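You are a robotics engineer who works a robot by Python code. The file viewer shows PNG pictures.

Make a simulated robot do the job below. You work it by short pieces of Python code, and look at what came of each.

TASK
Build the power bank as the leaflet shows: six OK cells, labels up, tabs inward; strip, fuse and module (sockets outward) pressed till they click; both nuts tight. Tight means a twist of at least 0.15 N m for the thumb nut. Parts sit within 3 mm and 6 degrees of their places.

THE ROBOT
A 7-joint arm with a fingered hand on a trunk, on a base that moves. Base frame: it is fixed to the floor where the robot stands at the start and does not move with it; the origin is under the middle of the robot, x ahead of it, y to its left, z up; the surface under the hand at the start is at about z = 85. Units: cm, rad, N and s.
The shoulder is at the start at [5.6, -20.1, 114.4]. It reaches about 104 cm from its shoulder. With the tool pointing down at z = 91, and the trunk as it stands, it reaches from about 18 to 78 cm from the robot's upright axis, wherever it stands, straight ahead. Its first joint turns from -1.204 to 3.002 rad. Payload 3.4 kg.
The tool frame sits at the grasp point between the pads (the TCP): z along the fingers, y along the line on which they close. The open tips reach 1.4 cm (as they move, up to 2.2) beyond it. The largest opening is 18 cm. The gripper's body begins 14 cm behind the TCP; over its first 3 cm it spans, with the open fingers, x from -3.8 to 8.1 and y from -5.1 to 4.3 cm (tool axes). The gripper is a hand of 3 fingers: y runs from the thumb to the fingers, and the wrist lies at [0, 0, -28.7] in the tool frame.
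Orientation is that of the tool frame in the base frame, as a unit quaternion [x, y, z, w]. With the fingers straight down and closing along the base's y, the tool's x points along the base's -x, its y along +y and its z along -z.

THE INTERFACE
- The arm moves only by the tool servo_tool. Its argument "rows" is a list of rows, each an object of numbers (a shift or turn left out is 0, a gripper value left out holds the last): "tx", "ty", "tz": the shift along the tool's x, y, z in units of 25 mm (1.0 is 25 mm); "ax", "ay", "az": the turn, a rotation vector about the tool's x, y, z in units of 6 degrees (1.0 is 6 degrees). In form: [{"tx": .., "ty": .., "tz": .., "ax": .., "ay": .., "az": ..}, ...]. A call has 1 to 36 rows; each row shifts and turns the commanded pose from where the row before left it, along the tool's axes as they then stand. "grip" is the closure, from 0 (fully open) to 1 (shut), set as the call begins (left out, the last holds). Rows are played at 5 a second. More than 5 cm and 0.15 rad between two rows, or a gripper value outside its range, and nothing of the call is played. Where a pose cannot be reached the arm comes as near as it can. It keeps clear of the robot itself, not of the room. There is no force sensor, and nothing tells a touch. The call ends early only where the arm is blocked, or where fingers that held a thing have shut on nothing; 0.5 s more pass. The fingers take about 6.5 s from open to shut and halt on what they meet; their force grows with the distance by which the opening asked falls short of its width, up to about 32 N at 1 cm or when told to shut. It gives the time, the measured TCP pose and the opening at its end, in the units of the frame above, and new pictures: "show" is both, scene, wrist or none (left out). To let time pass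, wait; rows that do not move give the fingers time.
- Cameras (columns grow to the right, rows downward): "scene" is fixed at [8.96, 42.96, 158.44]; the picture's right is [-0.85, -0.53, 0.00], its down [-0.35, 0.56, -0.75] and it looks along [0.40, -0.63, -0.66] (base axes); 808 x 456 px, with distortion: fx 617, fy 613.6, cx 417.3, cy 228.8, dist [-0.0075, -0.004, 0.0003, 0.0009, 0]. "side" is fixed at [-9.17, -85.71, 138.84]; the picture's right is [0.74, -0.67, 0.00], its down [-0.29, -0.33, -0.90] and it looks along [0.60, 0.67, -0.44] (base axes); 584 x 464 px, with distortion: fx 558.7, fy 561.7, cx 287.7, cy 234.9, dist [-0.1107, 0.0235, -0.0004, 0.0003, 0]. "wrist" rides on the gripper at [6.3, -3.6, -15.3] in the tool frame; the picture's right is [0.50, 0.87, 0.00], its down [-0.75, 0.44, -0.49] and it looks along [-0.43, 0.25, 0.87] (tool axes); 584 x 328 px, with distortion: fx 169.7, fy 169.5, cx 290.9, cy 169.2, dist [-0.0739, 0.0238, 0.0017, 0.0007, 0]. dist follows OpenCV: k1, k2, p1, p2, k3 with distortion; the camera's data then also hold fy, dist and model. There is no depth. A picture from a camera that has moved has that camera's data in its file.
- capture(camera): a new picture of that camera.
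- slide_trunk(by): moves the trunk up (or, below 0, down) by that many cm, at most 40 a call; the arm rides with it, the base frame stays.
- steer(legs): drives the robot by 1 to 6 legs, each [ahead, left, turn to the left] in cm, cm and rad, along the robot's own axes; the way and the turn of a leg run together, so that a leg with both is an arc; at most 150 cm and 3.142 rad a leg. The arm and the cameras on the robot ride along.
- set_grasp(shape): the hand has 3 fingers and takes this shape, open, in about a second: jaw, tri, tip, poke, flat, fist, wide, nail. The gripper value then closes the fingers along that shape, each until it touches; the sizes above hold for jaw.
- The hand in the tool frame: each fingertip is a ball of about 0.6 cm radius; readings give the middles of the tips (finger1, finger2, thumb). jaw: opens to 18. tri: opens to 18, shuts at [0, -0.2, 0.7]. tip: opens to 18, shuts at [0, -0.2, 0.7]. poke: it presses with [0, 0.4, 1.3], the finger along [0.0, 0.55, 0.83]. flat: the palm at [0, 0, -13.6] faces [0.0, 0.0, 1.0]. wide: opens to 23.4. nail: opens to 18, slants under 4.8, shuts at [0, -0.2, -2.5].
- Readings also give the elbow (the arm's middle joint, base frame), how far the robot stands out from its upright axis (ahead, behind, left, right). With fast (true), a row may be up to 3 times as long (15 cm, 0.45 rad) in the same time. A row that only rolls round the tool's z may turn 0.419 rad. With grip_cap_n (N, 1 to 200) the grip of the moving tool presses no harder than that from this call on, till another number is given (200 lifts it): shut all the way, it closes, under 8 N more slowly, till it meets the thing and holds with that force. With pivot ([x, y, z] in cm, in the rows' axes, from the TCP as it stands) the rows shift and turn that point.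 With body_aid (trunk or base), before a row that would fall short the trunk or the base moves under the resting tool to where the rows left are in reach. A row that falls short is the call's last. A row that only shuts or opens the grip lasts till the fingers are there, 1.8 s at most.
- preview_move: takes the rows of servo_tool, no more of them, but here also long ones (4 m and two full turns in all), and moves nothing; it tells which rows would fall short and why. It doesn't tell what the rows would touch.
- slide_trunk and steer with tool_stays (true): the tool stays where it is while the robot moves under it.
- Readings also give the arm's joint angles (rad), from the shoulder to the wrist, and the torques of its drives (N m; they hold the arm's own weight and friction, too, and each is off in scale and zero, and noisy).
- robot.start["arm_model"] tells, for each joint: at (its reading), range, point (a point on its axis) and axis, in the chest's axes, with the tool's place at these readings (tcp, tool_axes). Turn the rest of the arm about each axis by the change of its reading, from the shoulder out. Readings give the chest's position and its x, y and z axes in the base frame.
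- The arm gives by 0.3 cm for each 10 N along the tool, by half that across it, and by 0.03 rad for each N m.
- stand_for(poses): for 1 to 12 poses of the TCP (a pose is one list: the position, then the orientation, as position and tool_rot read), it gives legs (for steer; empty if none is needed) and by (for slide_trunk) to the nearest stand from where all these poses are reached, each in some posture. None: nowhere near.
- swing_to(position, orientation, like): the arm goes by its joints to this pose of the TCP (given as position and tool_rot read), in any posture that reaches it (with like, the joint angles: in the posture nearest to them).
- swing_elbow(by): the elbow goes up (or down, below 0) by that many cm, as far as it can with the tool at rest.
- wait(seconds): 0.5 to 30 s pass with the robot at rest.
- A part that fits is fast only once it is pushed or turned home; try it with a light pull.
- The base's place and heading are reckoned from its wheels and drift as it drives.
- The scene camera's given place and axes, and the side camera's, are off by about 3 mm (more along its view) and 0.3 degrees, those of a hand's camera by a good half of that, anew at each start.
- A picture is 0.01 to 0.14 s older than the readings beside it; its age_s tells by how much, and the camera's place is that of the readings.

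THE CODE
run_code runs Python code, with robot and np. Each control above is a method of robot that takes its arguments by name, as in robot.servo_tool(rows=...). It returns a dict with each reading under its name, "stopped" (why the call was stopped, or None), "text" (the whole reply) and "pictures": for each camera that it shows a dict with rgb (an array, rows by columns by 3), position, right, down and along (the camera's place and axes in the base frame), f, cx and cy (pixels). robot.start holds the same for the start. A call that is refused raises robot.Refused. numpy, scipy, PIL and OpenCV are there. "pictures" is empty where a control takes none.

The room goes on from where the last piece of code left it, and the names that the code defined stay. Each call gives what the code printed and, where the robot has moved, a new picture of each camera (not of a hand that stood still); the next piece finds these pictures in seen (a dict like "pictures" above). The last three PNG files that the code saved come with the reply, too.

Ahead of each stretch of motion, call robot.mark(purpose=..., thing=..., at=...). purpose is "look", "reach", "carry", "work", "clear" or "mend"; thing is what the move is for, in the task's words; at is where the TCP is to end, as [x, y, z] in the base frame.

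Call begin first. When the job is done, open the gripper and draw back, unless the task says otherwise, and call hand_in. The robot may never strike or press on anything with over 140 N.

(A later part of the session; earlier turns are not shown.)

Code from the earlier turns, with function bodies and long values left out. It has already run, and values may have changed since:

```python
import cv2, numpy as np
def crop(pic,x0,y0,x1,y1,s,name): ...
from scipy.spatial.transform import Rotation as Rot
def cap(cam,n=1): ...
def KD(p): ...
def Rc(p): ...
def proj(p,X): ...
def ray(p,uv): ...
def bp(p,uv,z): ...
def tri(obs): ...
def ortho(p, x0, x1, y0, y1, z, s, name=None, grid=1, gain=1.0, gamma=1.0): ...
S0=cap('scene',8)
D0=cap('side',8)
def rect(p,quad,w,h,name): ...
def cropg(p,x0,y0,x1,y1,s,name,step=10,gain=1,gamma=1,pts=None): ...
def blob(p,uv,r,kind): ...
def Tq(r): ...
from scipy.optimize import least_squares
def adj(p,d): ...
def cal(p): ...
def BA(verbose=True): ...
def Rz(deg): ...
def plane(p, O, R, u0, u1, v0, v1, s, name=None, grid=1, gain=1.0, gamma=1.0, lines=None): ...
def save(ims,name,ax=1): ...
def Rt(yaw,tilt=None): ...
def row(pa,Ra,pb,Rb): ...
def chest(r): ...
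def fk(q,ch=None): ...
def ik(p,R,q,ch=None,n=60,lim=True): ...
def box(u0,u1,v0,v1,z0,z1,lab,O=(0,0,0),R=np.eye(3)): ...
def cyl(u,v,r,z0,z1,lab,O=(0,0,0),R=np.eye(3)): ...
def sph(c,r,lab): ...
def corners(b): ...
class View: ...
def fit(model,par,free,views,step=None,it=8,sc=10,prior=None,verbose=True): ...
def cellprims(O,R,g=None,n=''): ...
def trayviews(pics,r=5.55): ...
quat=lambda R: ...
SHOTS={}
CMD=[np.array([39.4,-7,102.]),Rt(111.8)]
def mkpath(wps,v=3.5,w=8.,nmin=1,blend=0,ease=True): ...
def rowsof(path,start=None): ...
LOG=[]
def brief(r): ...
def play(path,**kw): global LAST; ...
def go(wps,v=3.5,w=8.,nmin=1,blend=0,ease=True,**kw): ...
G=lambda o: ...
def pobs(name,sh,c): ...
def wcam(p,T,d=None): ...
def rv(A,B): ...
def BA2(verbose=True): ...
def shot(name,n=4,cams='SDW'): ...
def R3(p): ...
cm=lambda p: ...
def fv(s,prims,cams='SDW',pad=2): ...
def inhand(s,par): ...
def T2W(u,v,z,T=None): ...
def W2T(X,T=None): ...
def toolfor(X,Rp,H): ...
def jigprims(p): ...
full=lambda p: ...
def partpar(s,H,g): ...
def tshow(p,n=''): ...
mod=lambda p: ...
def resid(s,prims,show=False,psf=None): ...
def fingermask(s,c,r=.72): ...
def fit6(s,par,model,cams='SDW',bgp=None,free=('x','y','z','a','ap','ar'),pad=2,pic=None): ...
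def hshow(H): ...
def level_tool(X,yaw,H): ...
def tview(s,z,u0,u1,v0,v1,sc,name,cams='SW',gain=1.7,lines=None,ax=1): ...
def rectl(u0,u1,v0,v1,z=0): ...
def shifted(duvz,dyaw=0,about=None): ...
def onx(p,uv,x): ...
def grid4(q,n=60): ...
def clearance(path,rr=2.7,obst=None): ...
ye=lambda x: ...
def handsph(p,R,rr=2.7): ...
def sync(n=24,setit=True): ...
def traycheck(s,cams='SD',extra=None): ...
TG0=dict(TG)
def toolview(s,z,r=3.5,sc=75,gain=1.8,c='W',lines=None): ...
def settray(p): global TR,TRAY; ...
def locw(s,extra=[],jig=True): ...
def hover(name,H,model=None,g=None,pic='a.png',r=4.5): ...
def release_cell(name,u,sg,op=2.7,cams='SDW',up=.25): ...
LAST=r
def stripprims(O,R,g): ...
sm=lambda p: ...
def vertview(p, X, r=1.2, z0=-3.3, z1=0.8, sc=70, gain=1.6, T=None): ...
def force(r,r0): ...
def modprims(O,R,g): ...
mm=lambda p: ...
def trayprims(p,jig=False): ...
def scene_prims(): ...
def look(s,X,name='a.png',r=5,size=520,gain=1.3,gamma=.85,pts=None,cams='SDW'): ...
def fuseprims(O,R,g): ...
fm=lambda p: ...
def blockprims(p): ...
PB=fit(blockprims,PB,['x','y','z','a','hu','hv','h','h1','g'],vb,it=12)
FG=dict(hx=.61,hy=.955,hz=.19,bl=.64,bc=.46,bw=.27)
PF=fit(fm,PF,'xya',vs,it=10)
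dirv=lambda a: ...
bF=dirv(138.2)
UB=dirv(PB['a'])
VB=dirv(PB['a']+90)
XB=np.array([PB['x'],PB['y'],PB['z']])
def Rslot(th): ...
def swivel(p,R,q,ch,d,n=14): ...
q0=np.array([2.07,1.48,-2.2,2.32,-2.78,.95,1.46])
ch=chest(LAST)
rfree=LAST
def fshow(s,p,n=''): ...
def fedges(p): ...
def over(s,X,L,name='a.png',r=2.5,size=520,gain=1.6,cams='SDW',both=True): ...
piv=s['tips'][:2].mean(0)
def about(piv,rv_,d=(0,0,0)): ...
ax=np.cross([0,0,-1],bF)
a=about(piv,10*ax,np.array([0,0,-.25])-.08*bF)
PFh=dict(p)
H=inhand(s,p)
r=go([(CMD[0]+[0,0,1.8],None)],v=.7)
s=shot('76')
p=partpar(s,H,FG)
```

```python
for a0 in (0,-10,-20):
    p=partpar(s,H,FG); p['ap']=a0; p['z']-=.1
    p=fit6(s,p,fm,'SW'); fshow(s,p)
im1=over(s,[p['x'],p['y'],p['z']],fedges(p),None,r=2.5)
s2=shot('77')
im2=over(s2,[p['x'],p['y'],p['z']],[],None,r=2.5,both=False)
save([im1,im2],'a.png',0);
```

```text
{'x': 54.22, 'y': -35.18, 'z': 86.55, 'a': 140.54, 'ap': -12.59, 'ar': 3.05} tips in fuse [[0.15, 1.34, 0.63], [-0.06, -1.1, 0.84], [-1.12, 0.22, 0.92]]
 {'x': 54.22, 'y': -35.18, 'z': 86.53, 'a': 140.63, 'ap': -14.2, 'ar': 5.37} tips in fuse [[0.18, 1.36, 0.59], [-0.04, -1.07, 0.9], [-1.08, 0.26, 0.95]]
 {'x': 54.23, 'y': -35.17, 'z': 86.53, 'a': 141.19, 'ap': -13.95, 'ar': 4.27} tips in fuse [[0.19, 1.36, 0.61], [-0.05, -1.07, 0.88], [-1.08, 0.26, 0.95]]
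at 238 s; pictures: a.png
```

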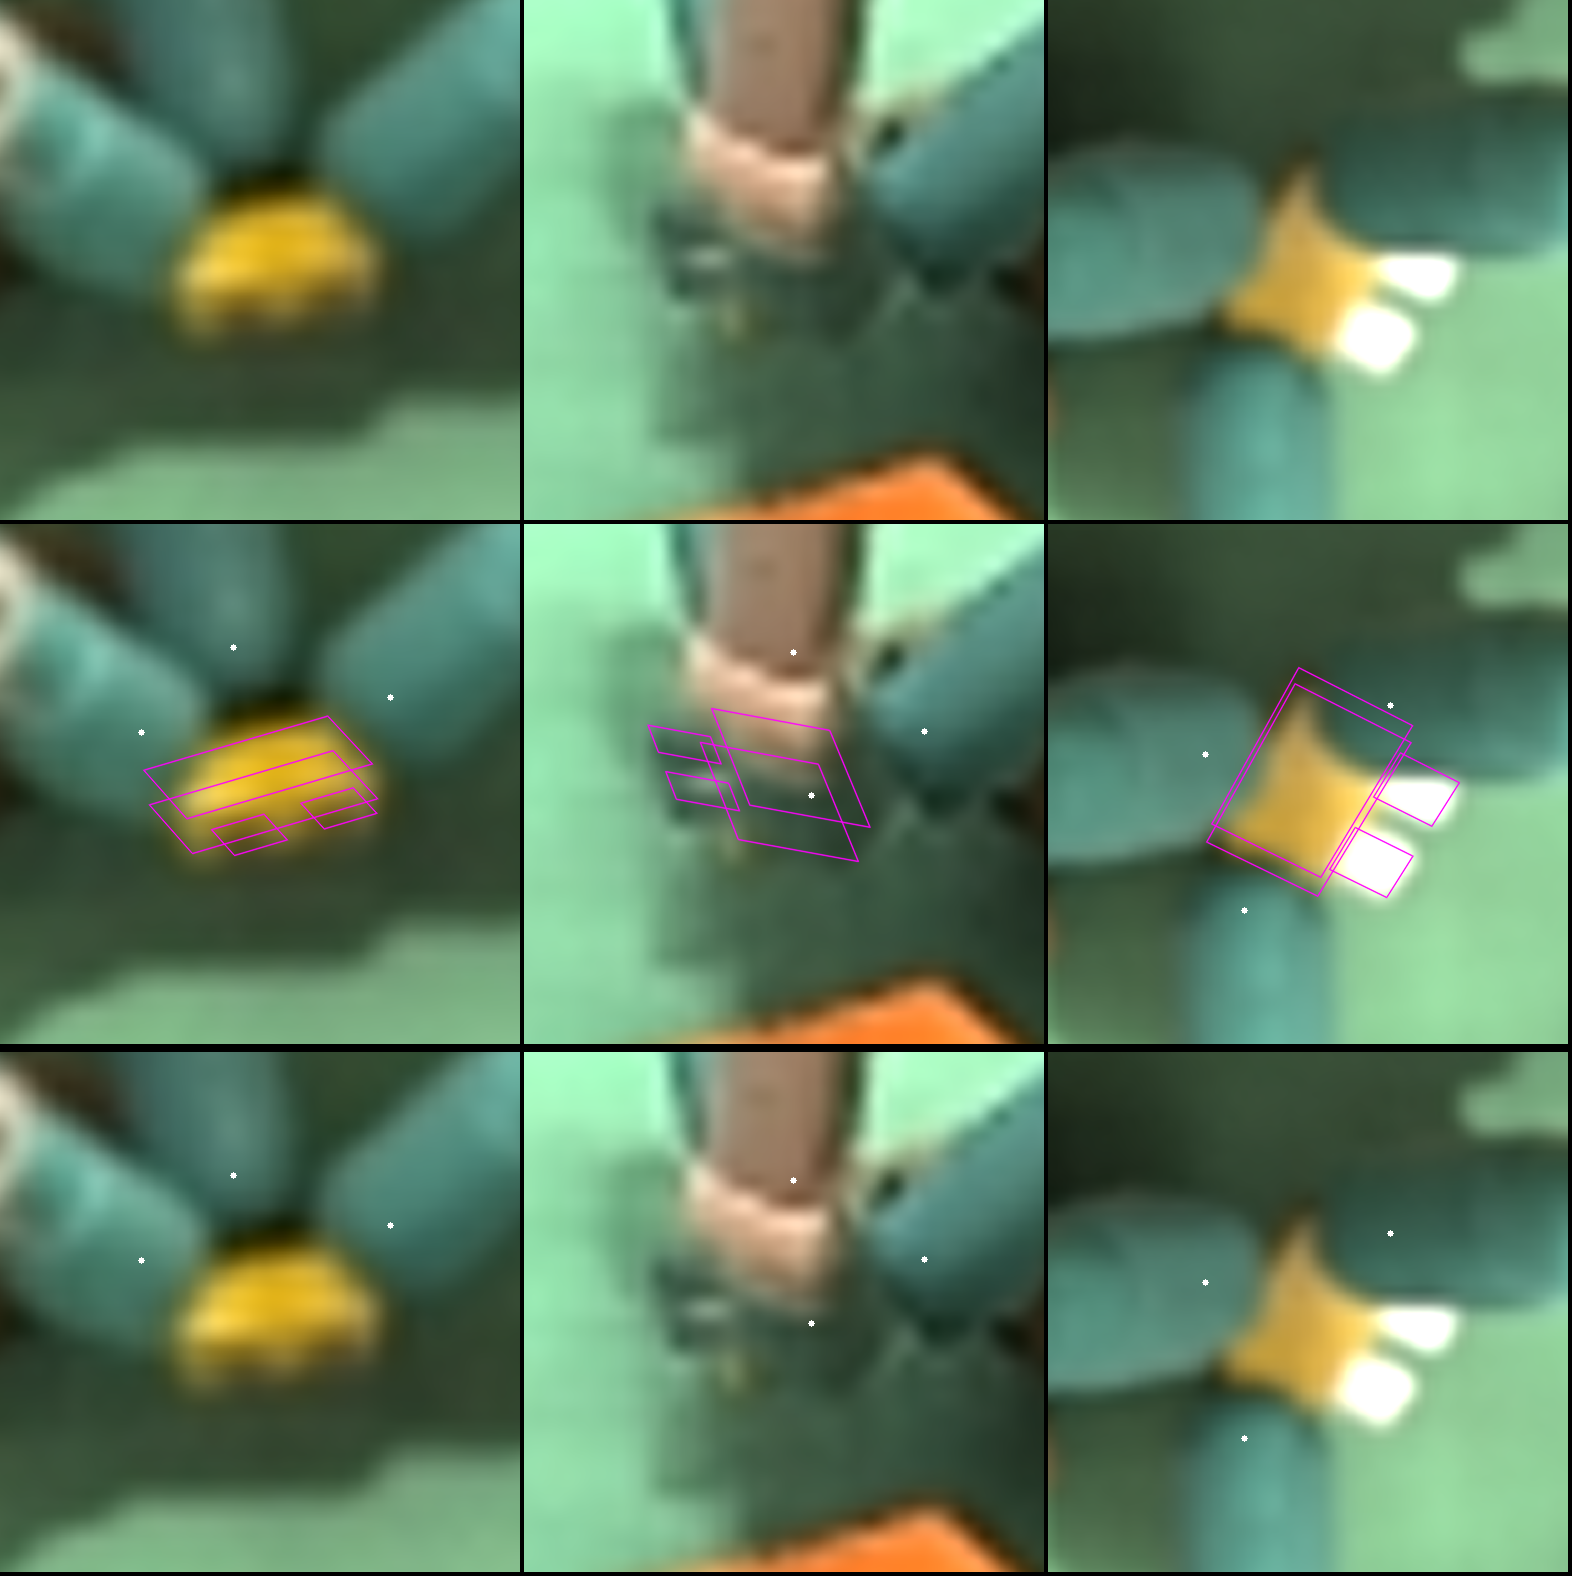

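```python
s=s2; PFh=dict(p); H=inhand(s,p); hshow(H)
print('blade tip in tool',(H[0]+H[1]@[1.25,0,0]).round(2))
o,R=s['TT']
ims=[look(s,o+R@np.array([0,0,-4.]),None,r=9,size=800,gain=1.3,cams=c) for c in 'SD']
save(ims,'a.png')
cropg(s['W'],170,110,410,300,6,'b.png',10,1.3,.9);
```

```text
in hand [-0.065  0.363  1.341] [92.98 -3.83  4.81]
blade tip in tool [-0.    1.61  1.26]
at 238 s; pictures: a.png, b.png
```

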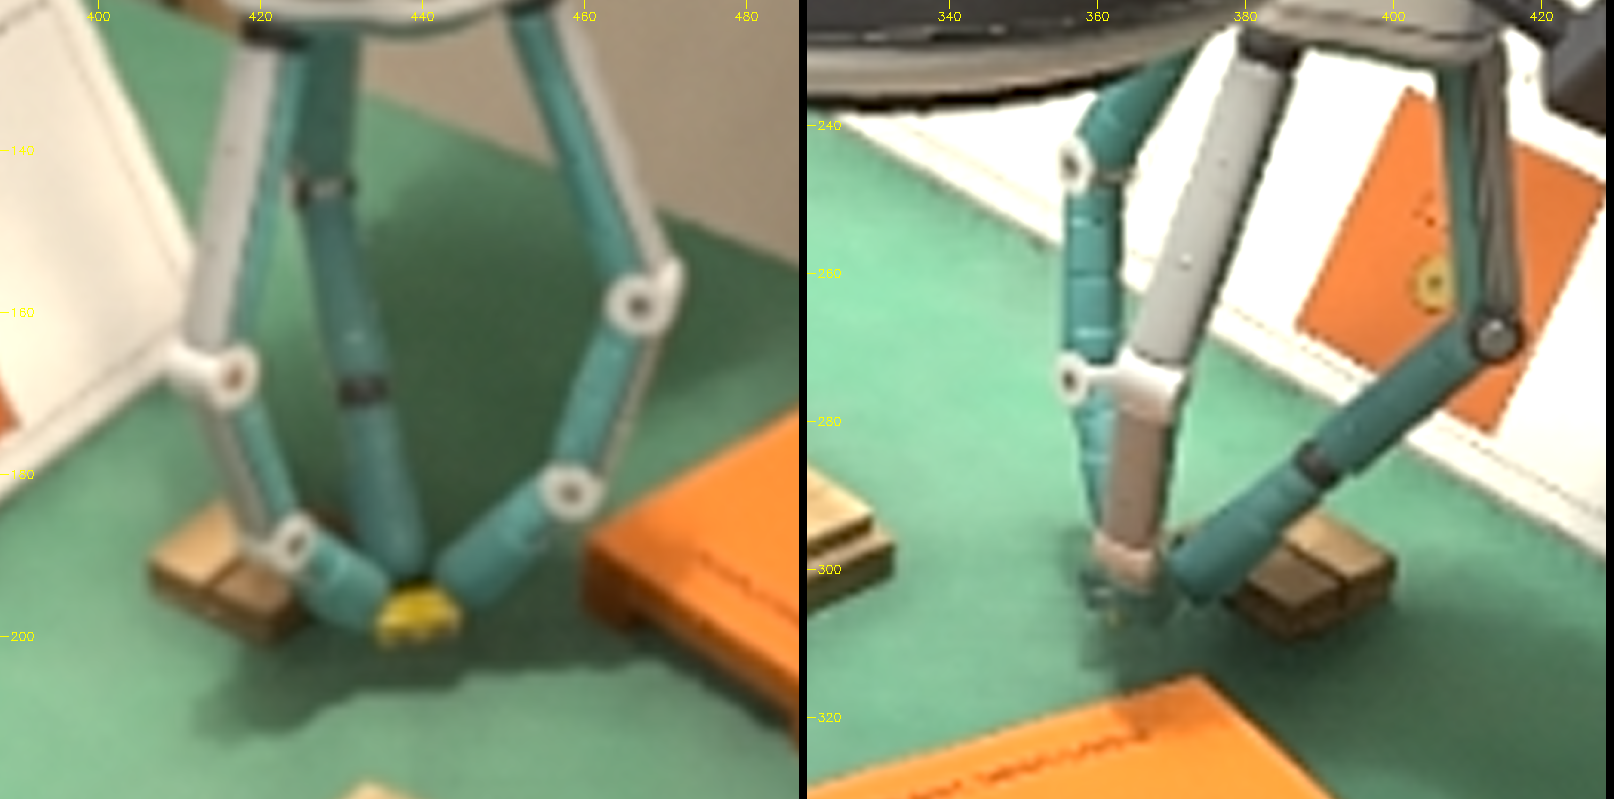

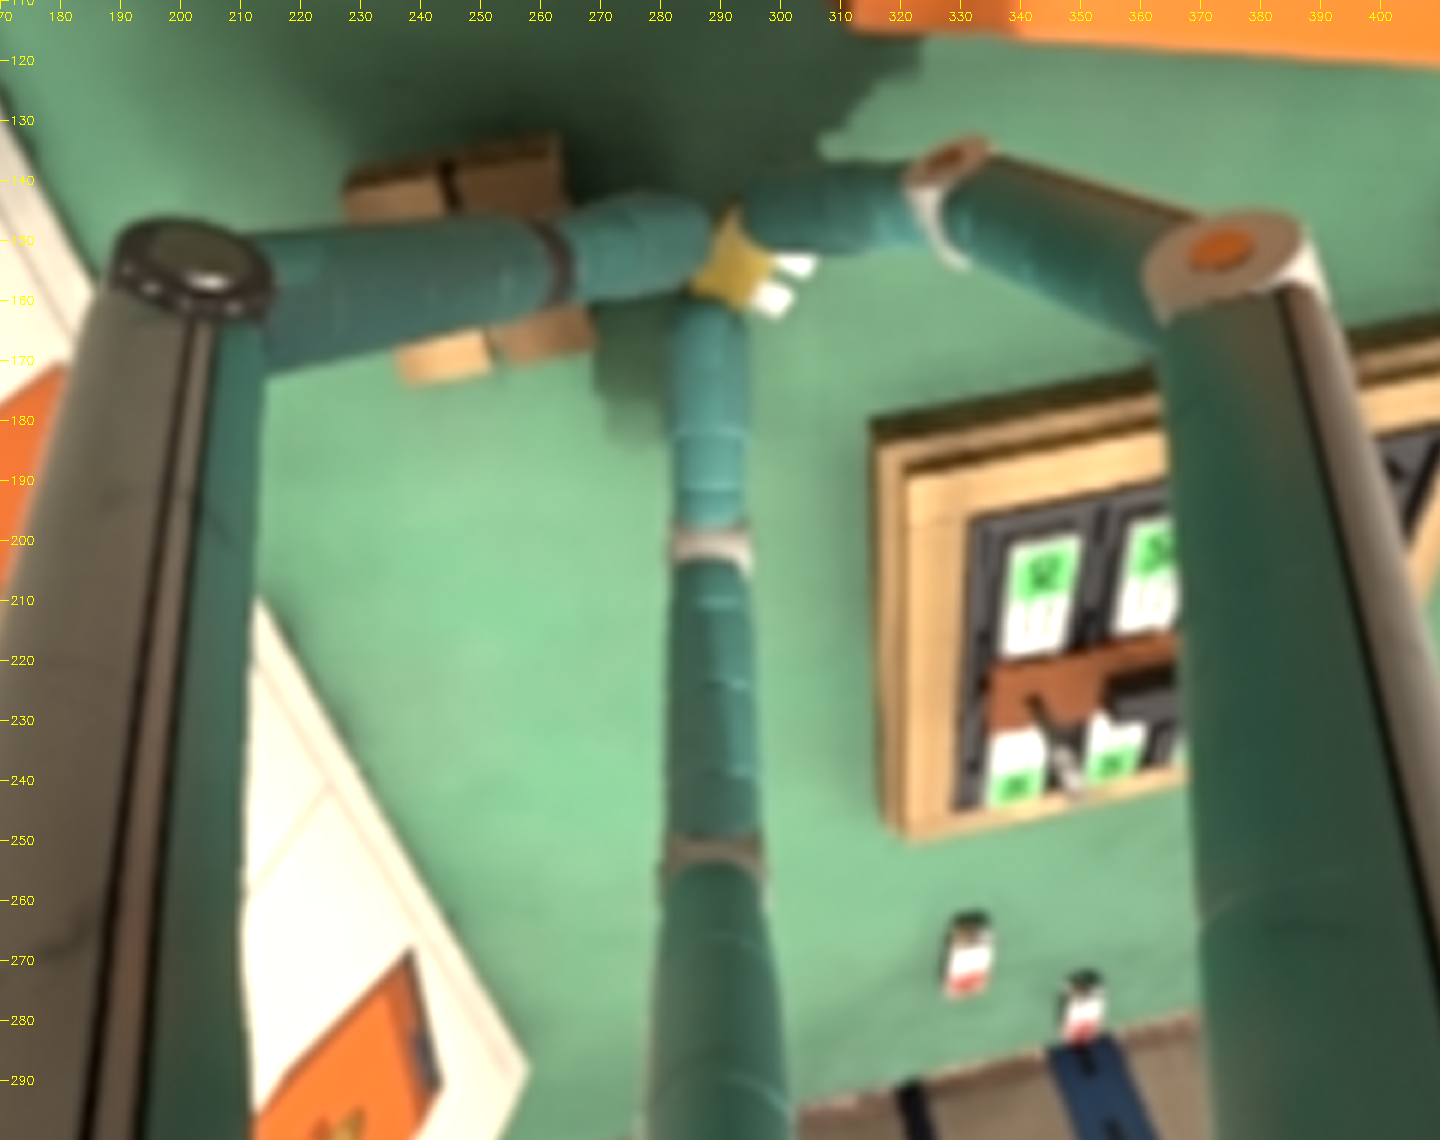

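```python
cS,cD,cW=[cal(s[c]) for c in 'SDW']
def tt(obs):
    X=tri(obs); X=X[0] if isinstance(X,tuple) else X
    return (R.T@(X-o)).round(2),[(proj(c,X)-uv).round(1) for c,uv in obs]
print('f2 kn cap',tt([(cS,(416.7,167.8)),(cD,(356.3,245.3))]))
print('f2 dj cap',tt([(cS,(424.2,188.3)),(cD,(356.2,274.5))]))
n1=np.array([-.5,.866,0])
for nm,us,uw,ud in (('kn',(466.7,159.2),(373.7,151.5),(367,275.5)),('dj',(458.3,182.2),(327.5,136.2),(364,298.5))):
    f=lambda v: np.r_[proj(cS,o+R@(v[:3]+v[3]*n1))-us,proj(cW,o+R@(v[:3]-v[3]*n1))-uw,.5*(proj(cD,o+R@v[:3])-ud)]
    z=least_squares(f,[4,2,-4,.7]); print('f1',nm,z.x.round(2),z.fun.round(1))
# lid model
def lidprims(O,R,g):
    B=lambda *a: box(*a,O=O,R=R)
    return [B(-g['hu'],g['hu'],-g['hv'],g['hv'],-g['h'],0,'lid'),B(g['ku']-g['kw'],g['ku']+g['kw'],-g['kl'],g['kl'],0,g['kh'],'kn')]+[cyl(g[k],0,g['hr'],0,.005,('hole',)*3,O,R) for k in ('h1','h2')]
lm=lambda p: lidprims([p['x'],p['y'],p['z']],R3(p),p)
PL=dict(x=44.43,y=-43.06,z=87.24,a=-106.3,ap=0,ar=0,hu=5.92,hv=5.92,h=2.1,ku=1.69,kw=.4,kl=2.25,kh=.9,h1=-1.11,h2=4.49,hr=.3)
vl=[View(S0,lm(PL),pad=3),View(D0,lm(PL),pad=3)]+[View(SHOTS[k]['W'],lm(PL),pad=3,ss=2,mask=fingermask(SHOTS[k],'W',.9)) for k in ['72','60']]
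PL=fit(lm,PL,['x','y','z','a','hu','hv','h','kh'],vl,it=6,step={'a':.3})
PL=fit(lm,PL,['x','y','z','a','hu','hv','h','kh','ku','kw','kl','h1','h2','hr'],vl,it=6,step={'a':.3})
save([v.resid(lm(PL),2 if v.kind=='W' else 4) for v in vl],'a.png',0);
```

```text
f2 kn cap (array([-4.65,  3.37, -7.01]), [array([0. , 0.1]), array([ 0.1, -0.1])])
f2 dj cap (array([-3.25,  2.38, -2.18]), [array([0.1, 0.1]), array([ 0.1, -0.1])])
f1 kn [ 4.97  2.76 -6.98  0.73] [ 0.5  0.1 -0.1  0.  -0.  -0.5]
f1 dj [ 3.62  1.72 -1.98  0.5 ] [ 0.6  0.3 -0.2  0.1  0.3 -0.5]
{'x': 44.456, 'y': -43.007, 'z': 87.267, 'a': -106.434, 'hu': 5.988, 'hv': 6.011, 'h': 2.105, 'kh': 0.803} rms 5.7
{'x': 44.433, 'y': -43.076, 'z': 87.287, 'a': -106.549, 'hu': 6.012, 'hv': 6.008, 'h': 2.084, 'kh': 0.825, 'ku': 1.588, 'kw': 0.408, 'kl': 2.321, 'h1': -1.179, 'h2': 4.402, 'hr': 0.247} rms 5.4
at 238 s; pictures: a.png
```

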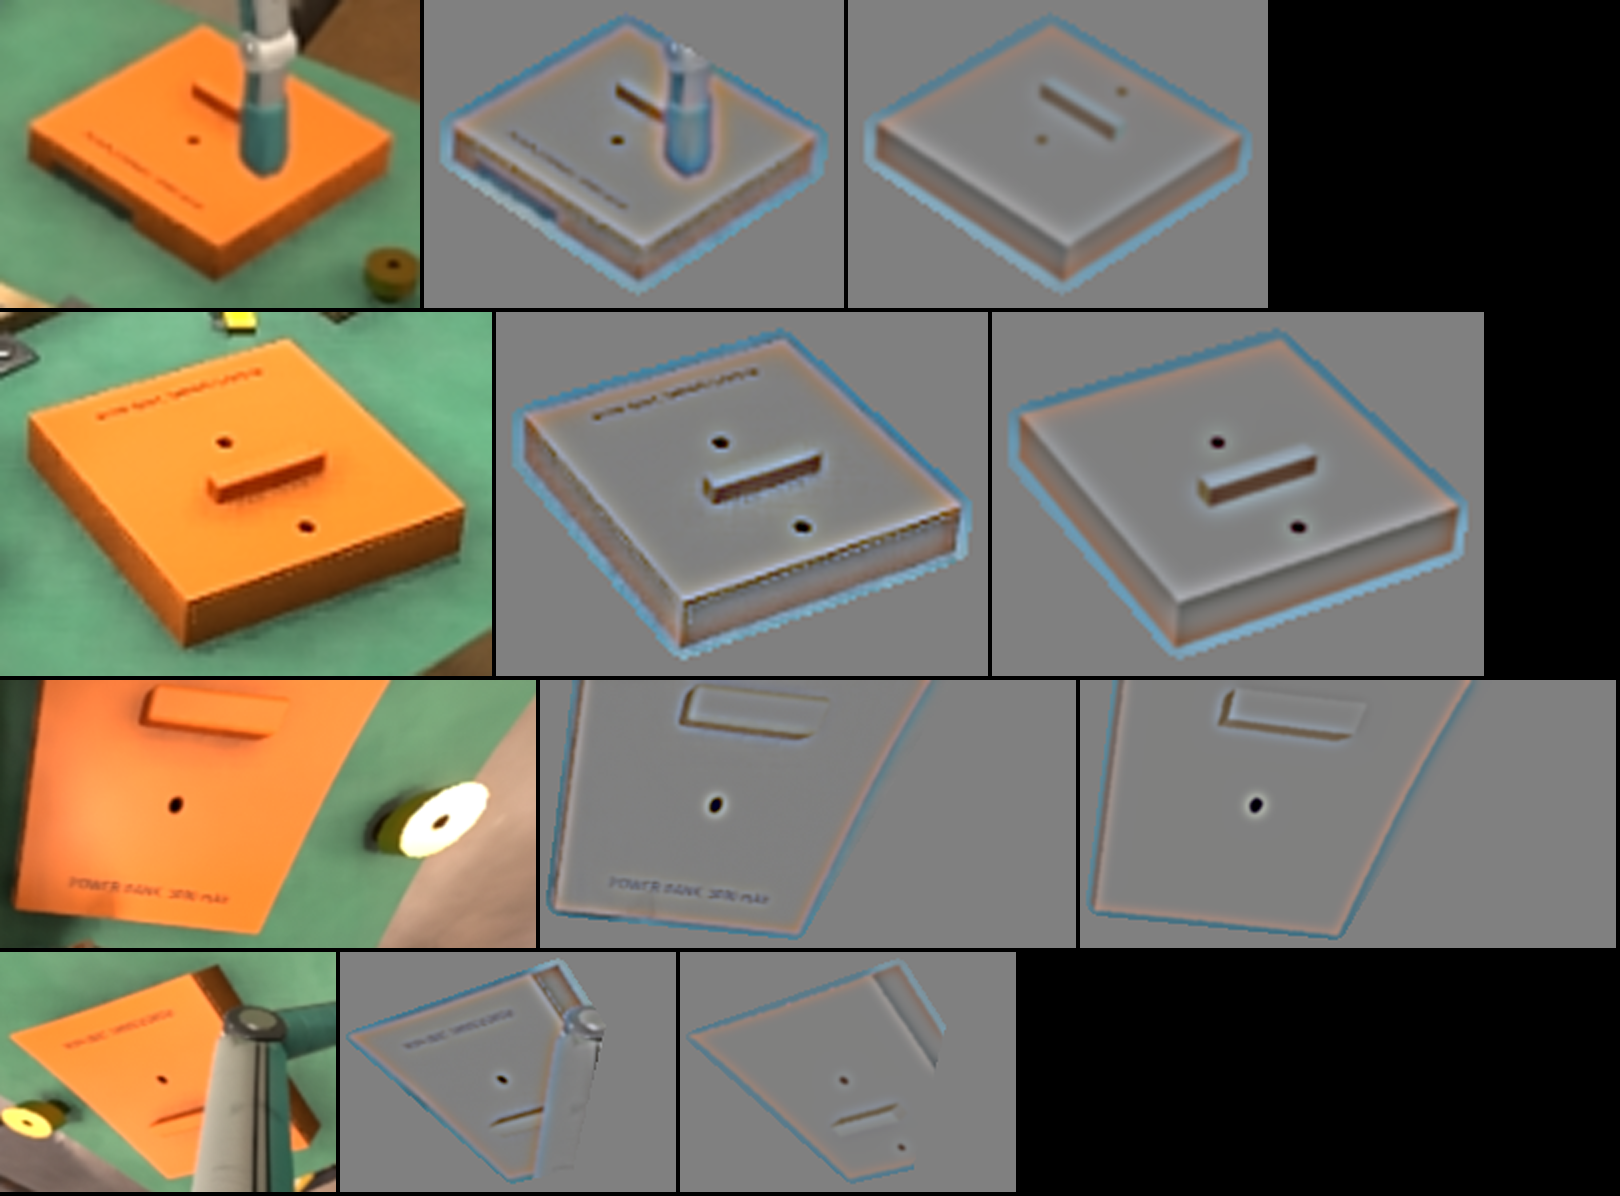

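```python
LG={k:PL[k] for k in ['hu','hv','h','ku','kw','kl','kh','h1','h2','hr']}
print(robot.start['chest position'],robot.start['chest axes'],robot.start.get('trunk travel left (down, up)'))
seenz=set()
for l in LOG:
    z=round(l[2]['chest position'][2]*2)
    if z not in seenz: seenz.add(z); print(l[2]['chest position'],l[2]['chest axes'][0])
Rup=np.c_[[0,0,-1.],-VB,-UB]; print(np.linalg.det(Rup))
def Rfuse(lean,roll): return Rot.from_rotvec(-np.radians(roll)*UB).as_matrix()@Rot.from_rotvec(np.radians(lean)*VB).as_matrix()@Rup
def slotpose(du,dv,dz,lean,roll,H_=None):
    Rf=Rfuse(lean,roll); return toolfor(XB+du*UB+dv*VB+[0,0,dz]-1.25*Rf[:,0],Rf,H_ or H)
def sdist(X,b):
    q=(X-b[4])@b[5]; d=np.maximum(b[1]-q,q-b[2]); return np.linalg.norm(np.maximum(d,0),axis=-1)+np.minimum(d.max(-1),0)
def fingers_now(p,R):
    S=[]
    for sg in (1,-1):
        J=np.array([[sg*1.23,.38,.58],[sg*3.6,1.8,-2.1],[sg*4.98,2.76,-7.0],[sg*2.86,1.65,-13.5]]); rad=[.65,.72,.85,.85]
        for i in range(3): S+=list(np.c_[np.linspace(J[i],J[i+1],10),np.linspace(rad[i],rad[i+1],10)])
    S+=[[0,0,-16,4.9],[0,0,-20,4],[0,0,-24,4],[6.6,-3.8,-16.3,2.3],[0,0,-29,6]]
    S=np.array(S); return np.c_[S[:,:3]@R.T+p,S[:,3]]
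def clr(p,R):
    h=fingers_now(p,R); out={}
    for k,pr in (('lid',lm(PL)[:2]),('jig',jigprims(TG0)),('block',blockprims(PB))):
        d=np.min([sdist(h[:,:3],b) for b in pr],0)-h[:,3]; out[k]=(round(float(d.min()),2),int(d.argmin()))
    out['table']=round(float((h[:,2]-h[:,3]).min()-85.16),2); return out
for lean,roll in ((28,0),(26,3),(24,6),(22,8),(20,10)):
    for dv in (0,.6):
        p_,R_=slotpose(0,dv,-.3,lean,roll); print(lean,roll,dv,'tilt',np.degrees(np.arccos(-R_[2,2])).round(1),clr(p_,R_))
p_,R_=slotpose(0,.3,.5,23,7)
for dz in (0,-8,-14,-20):
    c2=(ch[0]+[0,0,dz],ch[1]); print('dz',dz); swivel(p_,R_,q0,c2,-1,5)
print(robot.stand_for(poses=[list(map(float,np.r_[p_,Rot.from_matrix(R_).as_quat()]))])['text'])
print(robot.preview_move(rows=rowsof(mkpath([(CMD[0]+[0,0,2],None),(p_+[0,0,1.5],R_),(p_,R_)])))['text'])
```

```text
[3.95, -0.39, 114.52] [[0.9924, 0.0005, -0.1233], [0.0, 1.0, 0.0042], [0.1233, -0.0041, 0.9924]] [-25.2, 29.0]
[4.13, -0.43, 114.42] [0.9921, 0.0004, -0.1253]
[6.76, -0.19, 108.6] [0.978, 0.0003, -0.2084]
[3.61, -0.27, 116.08] [0.9941, 0.0003, -0.1086]
[3.17, -0.5, 116.42] [0.9948, 0.0005, -0.1015]
1.0
28 0 0 tilt 65.9 {'lid': (-0.42, 17), 'jig': (1.59, 49), 'block': (0.2, 3), 'table': 0.96}
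28 0 0.6 tilt 65.9 {'lid': (-0.47, 17), 'jig': (1.18, 48), 'block': (0.09, 5), 'table': 0.96}
26 3 0 tilt 67.7 {'lid': (-0.42, 17), 'jig': (1.16, 49), 'block': (0.26, 3), 'table': 1.06}
26 3 0.6 tilt 67.7 {'lid': (-0.45, 17), 'jig': (0.72, 49), 'block': (0.16, 5), 'table': 1.06}
24 6 0 tilt 69.5 {'lid': (-0.41, 17), 'jig': (0.79, 49), 'block': (0.21, 34), 'table': 1.0}
24 6 0.6 tilt 69.5 {'lid': (-0.42, 17), 'jig': (0.3, 49), 'block': (0.24, 5), 'table': 1.0}
22 8 0 tilt 71.4 {'lid': (-0.47, 17), 'jig': (0.46, 49), 'block': (0.09, 34), 'table': 0.76}
22 8 0.6 tilt 71.4 {'lid': (-0.48, 17), 'jig': (0.07, 49), 'block': (0.27, 5), 'table': 0.76}
20 10 0 tilt 73.3 {'lid': (-0.54, 17), 'jig': (0.24, 49), 'block': (-0.03, 34), 'table': 0.52}
20 10 0.6 tilt 73.3 {'lid': (-0.54, 17), 'jig': (-0.29, 49), 'block': (0.2, 32), 'table': 0.52}
dz 0
[ 1.97  1.52 -2.26  2.39 -3.21  0.9   1.62] [ 10.  -58.5 115.2]
[ 1.8   1.53 -2.09  2.39 -3.2   0.9   1.6 ] [  9.7 -58.6 114.8]
[ 1.63  1.53 -1.92  2.38 -3.2   0.89  1.59] [  9.5 -58.6 114.6]
dz -8
[ 2.15  1.64 -2.15  2.41 -2.83  0.86  1.28] [  5.8 -58.8 106.2]
[ 2.33  1.66 -2.31  2.41 -2.81  0.86  1.25] [  5.5 -58.8 105.5]
[ 2.5   1.69 -2.47  2.41 -2.79  0.86  1.2 ] [  5.2 -58.7 104.2]
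dz -14
[ 2.29  1.68 -2.08  2.4  -2.56  0.9   1.07] [  4.8 -58.8  99.7]
[ 2.46  1.7  -2.24  2.4  -2.55  0.91  1.04] [  4.7 -58.7  98.6]
[ 2.63  1.74 -2.39  2.4  -2.53  0.92  0.98] [  4.6 -58.5  97. ]
dz -20
[ 2.36  1.67 -1.97  2.37 -2.34  0.97  0.93] [  5.2 -58.8  94.3]
[ 2.54  1.68 -2.13  2.37 -2.34  0.98  0.91] [  5.3 -58.8  93.5]
[ 2.71  1.71 -2.29  2.37 -2.33  1.    0.88] [  5.5 -58.7  92.3]
legs: []
by: 0.0
would fall short: row 13 (row 13: joint 5 at its end (1 is at the shoulder); short by 0.2 cm and 0.07 rad; another posture of the arm reaches the last pose; with body_aid the robot looks for a place from which the rows are in reach)
fingertips at the last pose, as now bent (base frame): [[58.5, -36.8, 88.1], [58.6, -34.4, 88.0], [58.9, -35.6, 89.2]]
at 238 s; pictures: scene, wrist, side
```

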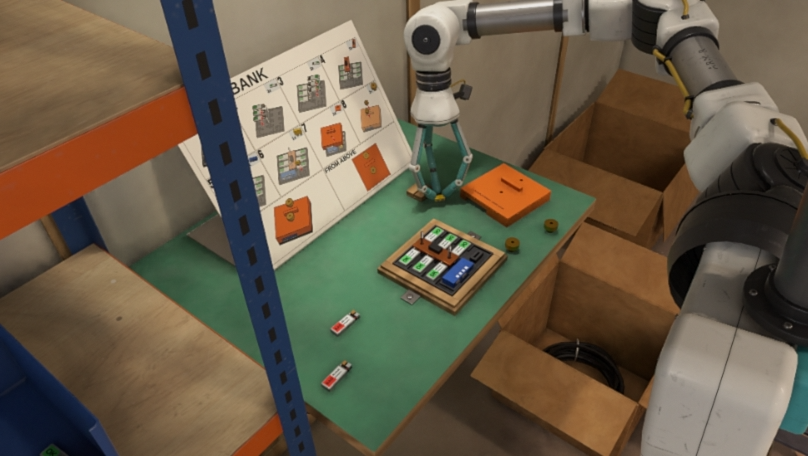

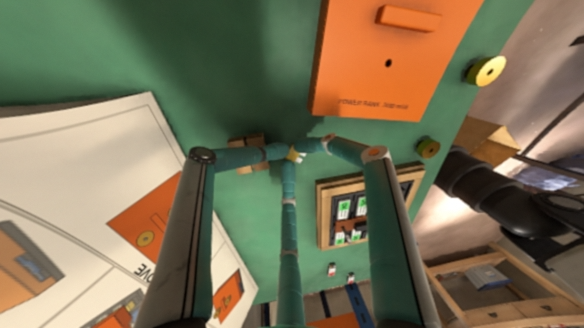

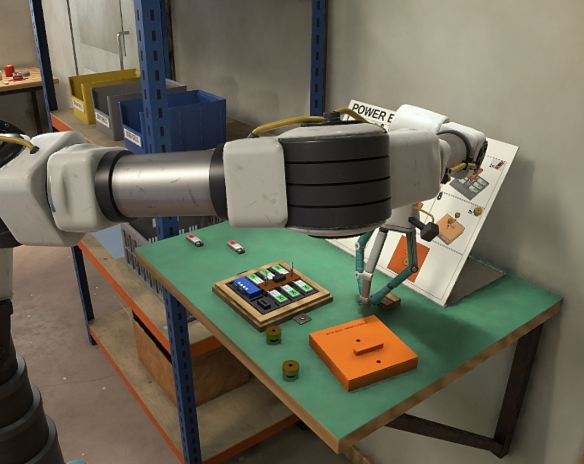

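```python
def lower(q,ch,dz):
    t,R_,P,A=fk(q,ch); z0=P[3][2]; d=np.sign(dz)
    for i in range(300):
        _,_,P,A=fk(q,ch)
        if (P[3][2]-z0-dz)*d>=0: break
        J=np.r_[np.cross(A,t-P).T/30,A.T]; N=np.linalg.svd(J)[2][-1]
        if (fk(q+1e-3*N,ch)[2][3][2]-P[3][2])*d<0: N=-N
        q,e=ik(t,R_,q+.03*N,ch,lim=False)
    return q
ch=chest(LAST)
for lean,roll in ((26,7),(25,8),(24,9.5)):
    for dv in (0.,.3): print(lean,roll,dv,clr(*slotpose(0,dv,-.25,lean,roll)))
p_,R_=slotpose(0,.1,.6,25,8)
pth=mkpath([(CMD[0]+[0.5,0,2],None),(p_+[0,0,1.5],R_),(p_,R_)])
for dz in (-10,-15,-20,-25):
    q=lower(np.array(LAST['joint angles']),ch,dz); print(dz,q.round(2),fk(q,ch)[2][3].round(1))
    for i,(pp,RR) in enumerate(pth): q,e=ik(pp,RR,q,ch,lim=False)
    print('   ->',q.round(2),fk(q,ch)[2][3].round(1),fk(q,ch)[2][5].round(1))
for cc in (([6.76,-.2,108.6],.21),([9.5,-.2,102.2],.30)):
    c2=(np.array(cc[0]),Rot.from_rotvec([0,cc[1],0]).as_matrix()); q,e=ik(CMD[0],CMD[1],LAST['joint angles'],c2); print(cc,q.round(2),fk(q,c2)[2][3].round(1))
    for i,(pp,RR) in enumerate(pth): q,e=ik(pp,RR,q,c2,lim=False)
    print('   ->',q.round(2),fk(q,c2)[2][3].round(1))
```

```text
26 7 0.0 {'lid': (-0.04, 17), 'jig': (0.89, 49), 'block': (0.28, 34), 'table': 1.1}
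26 7 0.3 {'lid': (-0.04, 17), 'jig': (0.64, 49), 'block': (0.35, 33), 'table': 1.1}
25 8 0.0 {'lid': (-0.07, 17), 'jig': (0.77, 49), 'block': (0.22, 34), 'table': 0.98}
25 8 0.3 {'lid': (-0.08, 17), 'jig': (0.5, 49), 'block': (0.3, 33), 'table': 0.98}
24 9.5 0.0 {'lid': (-0.06, 17), 'jig': (0.55, 49), 'block': (0.15, 34), 'table': 0.83}
24 9.5 0.3 {'lid': (-0.06, 17), 'jig': (0.37, 49), 'block': (0.23, 33), 'table': 0.83}
-10 [ 1.4   1.07 -1.18  1.42 -1.57  1.78  1.07] [ 25.7 -52.5 111.4]
   -> [ 1.1   1.54 -1.34  2.37 -3.1   0.88  1.49] [  9.1 -58.5 114.3] [ 31.6 -34.2  99.4]
-15 [ 1.15  0.99 -0.77  1.43 -1.76  1.95  1.06] [ 26.3 -51.1 106.4]
   -> [ 0.66  1.54 -0.89  2.37 -3.09  0.88  1.48] [  8.9 -58.5 113.8] [ 31.6 -34.2  99.4]
-20 [ 0.98  0.85 -0.42  1.44 -1.98  2.13  1.  ] [ 27.2 -48.3 101.3]
   -> [-0.01  1.5  -0.2   2.37 -3.07  0.87  1.41] [  8.  -58.5 112.4] [ 31.6 -34.2  99.4]
-25 [ 0.88  0.66 -0.1   1.48 -2.3   2.33  0.85] [ 28.9 -43.5  96.3]
   -> [-0.23  0.81  0.34  2.29 -2.68  0.85  0.43] [ -0.2 -48.8  90.7] [ 31.6 -34.2  99.4]
([6.76, -0.2, 108.6], 0.21) [ 2.23  1.14 -2.03  1.51 -1.23  1.63  1.06] [ 25.8 -53.6 115.4]
   -> [ 2.29  1.77 -2.15  2.47 -2.73  0.86  1.13] [  5.  -58.1 104.6]
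([9.5, -0.2, 102.2], 0.3) [ 2.42  1.18 -1.97  1.56 -1.21  1.77  1.11] [ 26.6 -54.2 110.1]
   -> [ 2.5   1.89 -2.01  2.52 -2.4   0.95  0.85] [  4.3 -57.2  95.2]
at 238 s; pictures: none, as the robot has not moved
```

```python
p_,R_=slotpose(0,.1,.9,25,8)
robot.mark(purpose='carry',thing='fuse',at=list(map(float,p_)))
LAST=robot.slide_trunk(by=-7,tool_stays=True); print(LAST['text'])
sync()
wps=[(CMD[0]+[0.4,0,1.8],None,1.2),(p_+[-.3,0,1.2],R_),(p_,R_,1.)]
pth=mkpath(wps,blend=.7)
for pp,RR in pth: print(pp.round(2),(pp+RR@(H[0]+H[1]@[1.25,0,0])).round(2),clr(pp,RR))
print(robot.preview_move(rows=rowsof(pth+[slotpose(-.3,.1,-.4,25,8)]))['text'])
```

```text
time_s: 240.1
position: [54.54, -35.6, 87.76]
tool_rot: [-0.406, 0.909, 0.08, -0.036]
grip_width: 1.74
shape: jaw
fingertips: [[1.25, 0.44, 0.61], [-1.21, 0.32, 0.56], [0.06, -0.79, 0.45]]
joint angles: [2.246, 1.122, -2.061, 1.52, -1.218, 1.613, 1.073]
joint torques: [15.58, -6.64, 9.24, -0.67, 0.93, -0.15, -0.11]
elbow: [25.79, -53.35, 116.43]
trunk travel left (down, up): [-19.7, 34.5]
robot x, y, heading: [0.11, -0.09, -0.002]
stands out: [64.9, 25.6, 23.8, 61.6]
chest position: [6.34, -0.56, 109.13]
chest axes: [[0.98, 0.0011, -0.1988], [0.0, 1.0, 0.0057], [0.1988, -0.0056, 0.98]]
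sync [ 54.592 -35.621  87.739] vs CMD [-0.04  -0.016 -0.065] [0.027 0.022 0.034] rms 0.027 tips [ 1.21  0.4   0.59 -1.2   0.41  0.59  0.01 -0.79  0.5 ]
[ 54.65 -35.62  88.02] [ 53.31 -34.42  87.06] {'lid': (2.12, 4), 'jig': (5.06, 33), 'block': (1.71, 30), 'table': 1.71}
[ 54.84 -35.62  88.86] [ 53.5  -34.42  87.9 ] {'lid': (2.64, 3), 'jig': (5.5, 32), 'block': (2.12, 30), 'table': 2.54}
[ 55.1  -35.62  89.53] [ 53.78 -34.47  88.48] {'lid': (3.08, 2), 'jig': (5.91, 31), 'block': (2.52, 30), 'table': 3.17}
[ 55.36 -35.63  89.64] [ 54.11 -34.61  88.39] {'lid': (3.1, 3), 'jig': (5.98, 34), 'block': (2.49, 30), 'table': 3.19}
[ 55.63 -35.64  89.71] [ 54.48 -34.75  88.27] {'lid': (3.07, 4), 'jig': (5.92, 36), 'block': (2.45, 30), 'table': 3.19}
[ 55.89 -35.65  89.78] [ 54.87 -34.9   88.17] {'lid': (3.0, 6), 'jig': (5.77, 38), 'block': (2.43, 30), 'table': 3.2}
[ 56.16 -35.65  89.85] [ 55.29 -35.04  88.1 ] {'lid': (2.89, 7), 'jig': (5.52, 39), 'block': (2.43, 30), 'table': 3.24}
[ 56.42 -35.66  89.92] [ 55.73 -35.19  88.05] {'lid': (2.75, 9), 'jig': (5.25, 39), 'block': (2.36, 0), 'table': 3.3}
[ 56.68 -35.67  89.98] [ 56.19 -35.32  88.03] {'lid': (2.58, 9), 'jig': (4.98, 41), 'block': (2.33, 0), 'table': 3.37}
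[ 56.95 -35.67  90.05] [ 56.66 -35.45  88.04] {'lid': (2.52, 9), 'jig': (4.61, 42), 'block': (2.38, 0), 'table': 3.47}
[ 57.21 -35.68  90.12] [ 57.15 -35.57  88.09] {'lid': (2.51, 11), 'jig': (4.13, 44), 'block': (2.49, 0), 'table': 3.59}
[ 57.47 -35.69  90.19] [ 57.64 -35.68  88.16] {'lid': (2.46, 12), 'jig': (3.56, 45), 'block': (2.63, 0), 'table': 3.73}
[ 57.74 -35.7   90.26] [ 58.14 -35.77  88.26] {'lid': (2.33, 14), 'jig': (2.94, 46), 'block': (2.66, 33), 'table': 3.62}
[ 57.99 -35.7   89.97] [ 58.56 -35.83  88.01] {'lid': (1.86, 16), 'jig': (2.19, 48), 'block': (2.21, 34), 'table': 2.99}
[ 58.17 -35.7   89.35] [ 58.74 -35.83  87.39] {'lid': (1.28, 16), 'jig': (1.65, 49), 'block': (1.6, 34), 'table': 2.37}
[ 58.23 -35.7   89.11] [ 58.8  -35.83  87.16] {'lid': (1.07, 16), 'jig': (1.45, 49), 'block': (1.37, 34), 'table': 2.13}
every row is in reach
fingertips at the last pose, as now bent (base frame): [[58.3, -36.9, 87.3], [58.4, -34.5, 87.1], [58.7, -35.7, 88.4]]
at 240 s; pictures: scene, wrist, side
```

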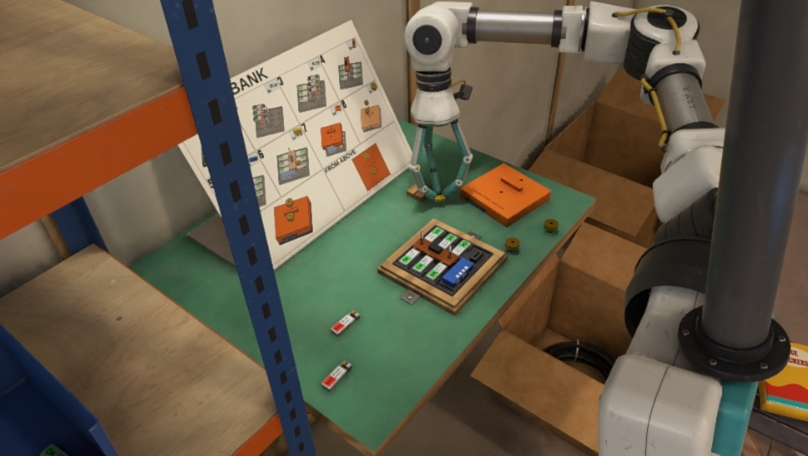

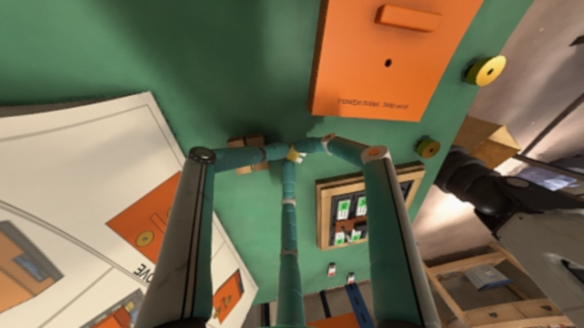

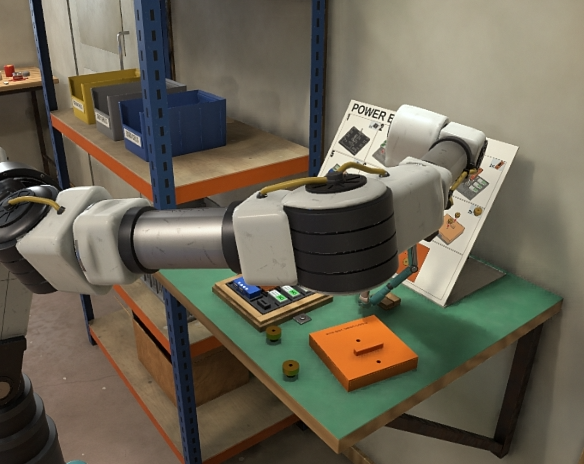

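```python
r=go(wps,w=6,blend=.7)
s=shot('78'); p=partpar(s,H,FG); print(s['M']-CMD[0])
def bedges(g=PB):
    O=np.array([g['x'],g['y'],g['z']]);R=Rz(g['a'])
    return [np.array([[sg*g['g'],-2,0],[sg*1.8,-2,0],[sg*1.8,2,0],[sg*g['g'],2,0],[sg*g['g'],-2,0]])@R.T+O for sg in (1,-1)]
over(s,XB+[0,0,.8],fedges(p)+bedges(),r=3.5,gain=1.3);
```

```text
t 244.5 pos [ 58.15 -35.55  89.17] err [-0.08  0.15  0.06] rot err [-0.04 -0.03 -0.02] w 1.74 tips [[1.25, 0.44, 0.61], [-1.21, 0.32, 0.56], [0.06, -0.79, 0.45]] stopped None
   q [2.241, 1.719, -2.115, 2.48, -2.751, 0.901, 1.178] tau [5.06, -6.61, 7.31, 2.18, -0.35, -0.34, -0.11] chest z 109.04
[-0.00902328  0.12510533  0.02160929]
at 245 s; pictures: scene, wrist, side, a.png
```

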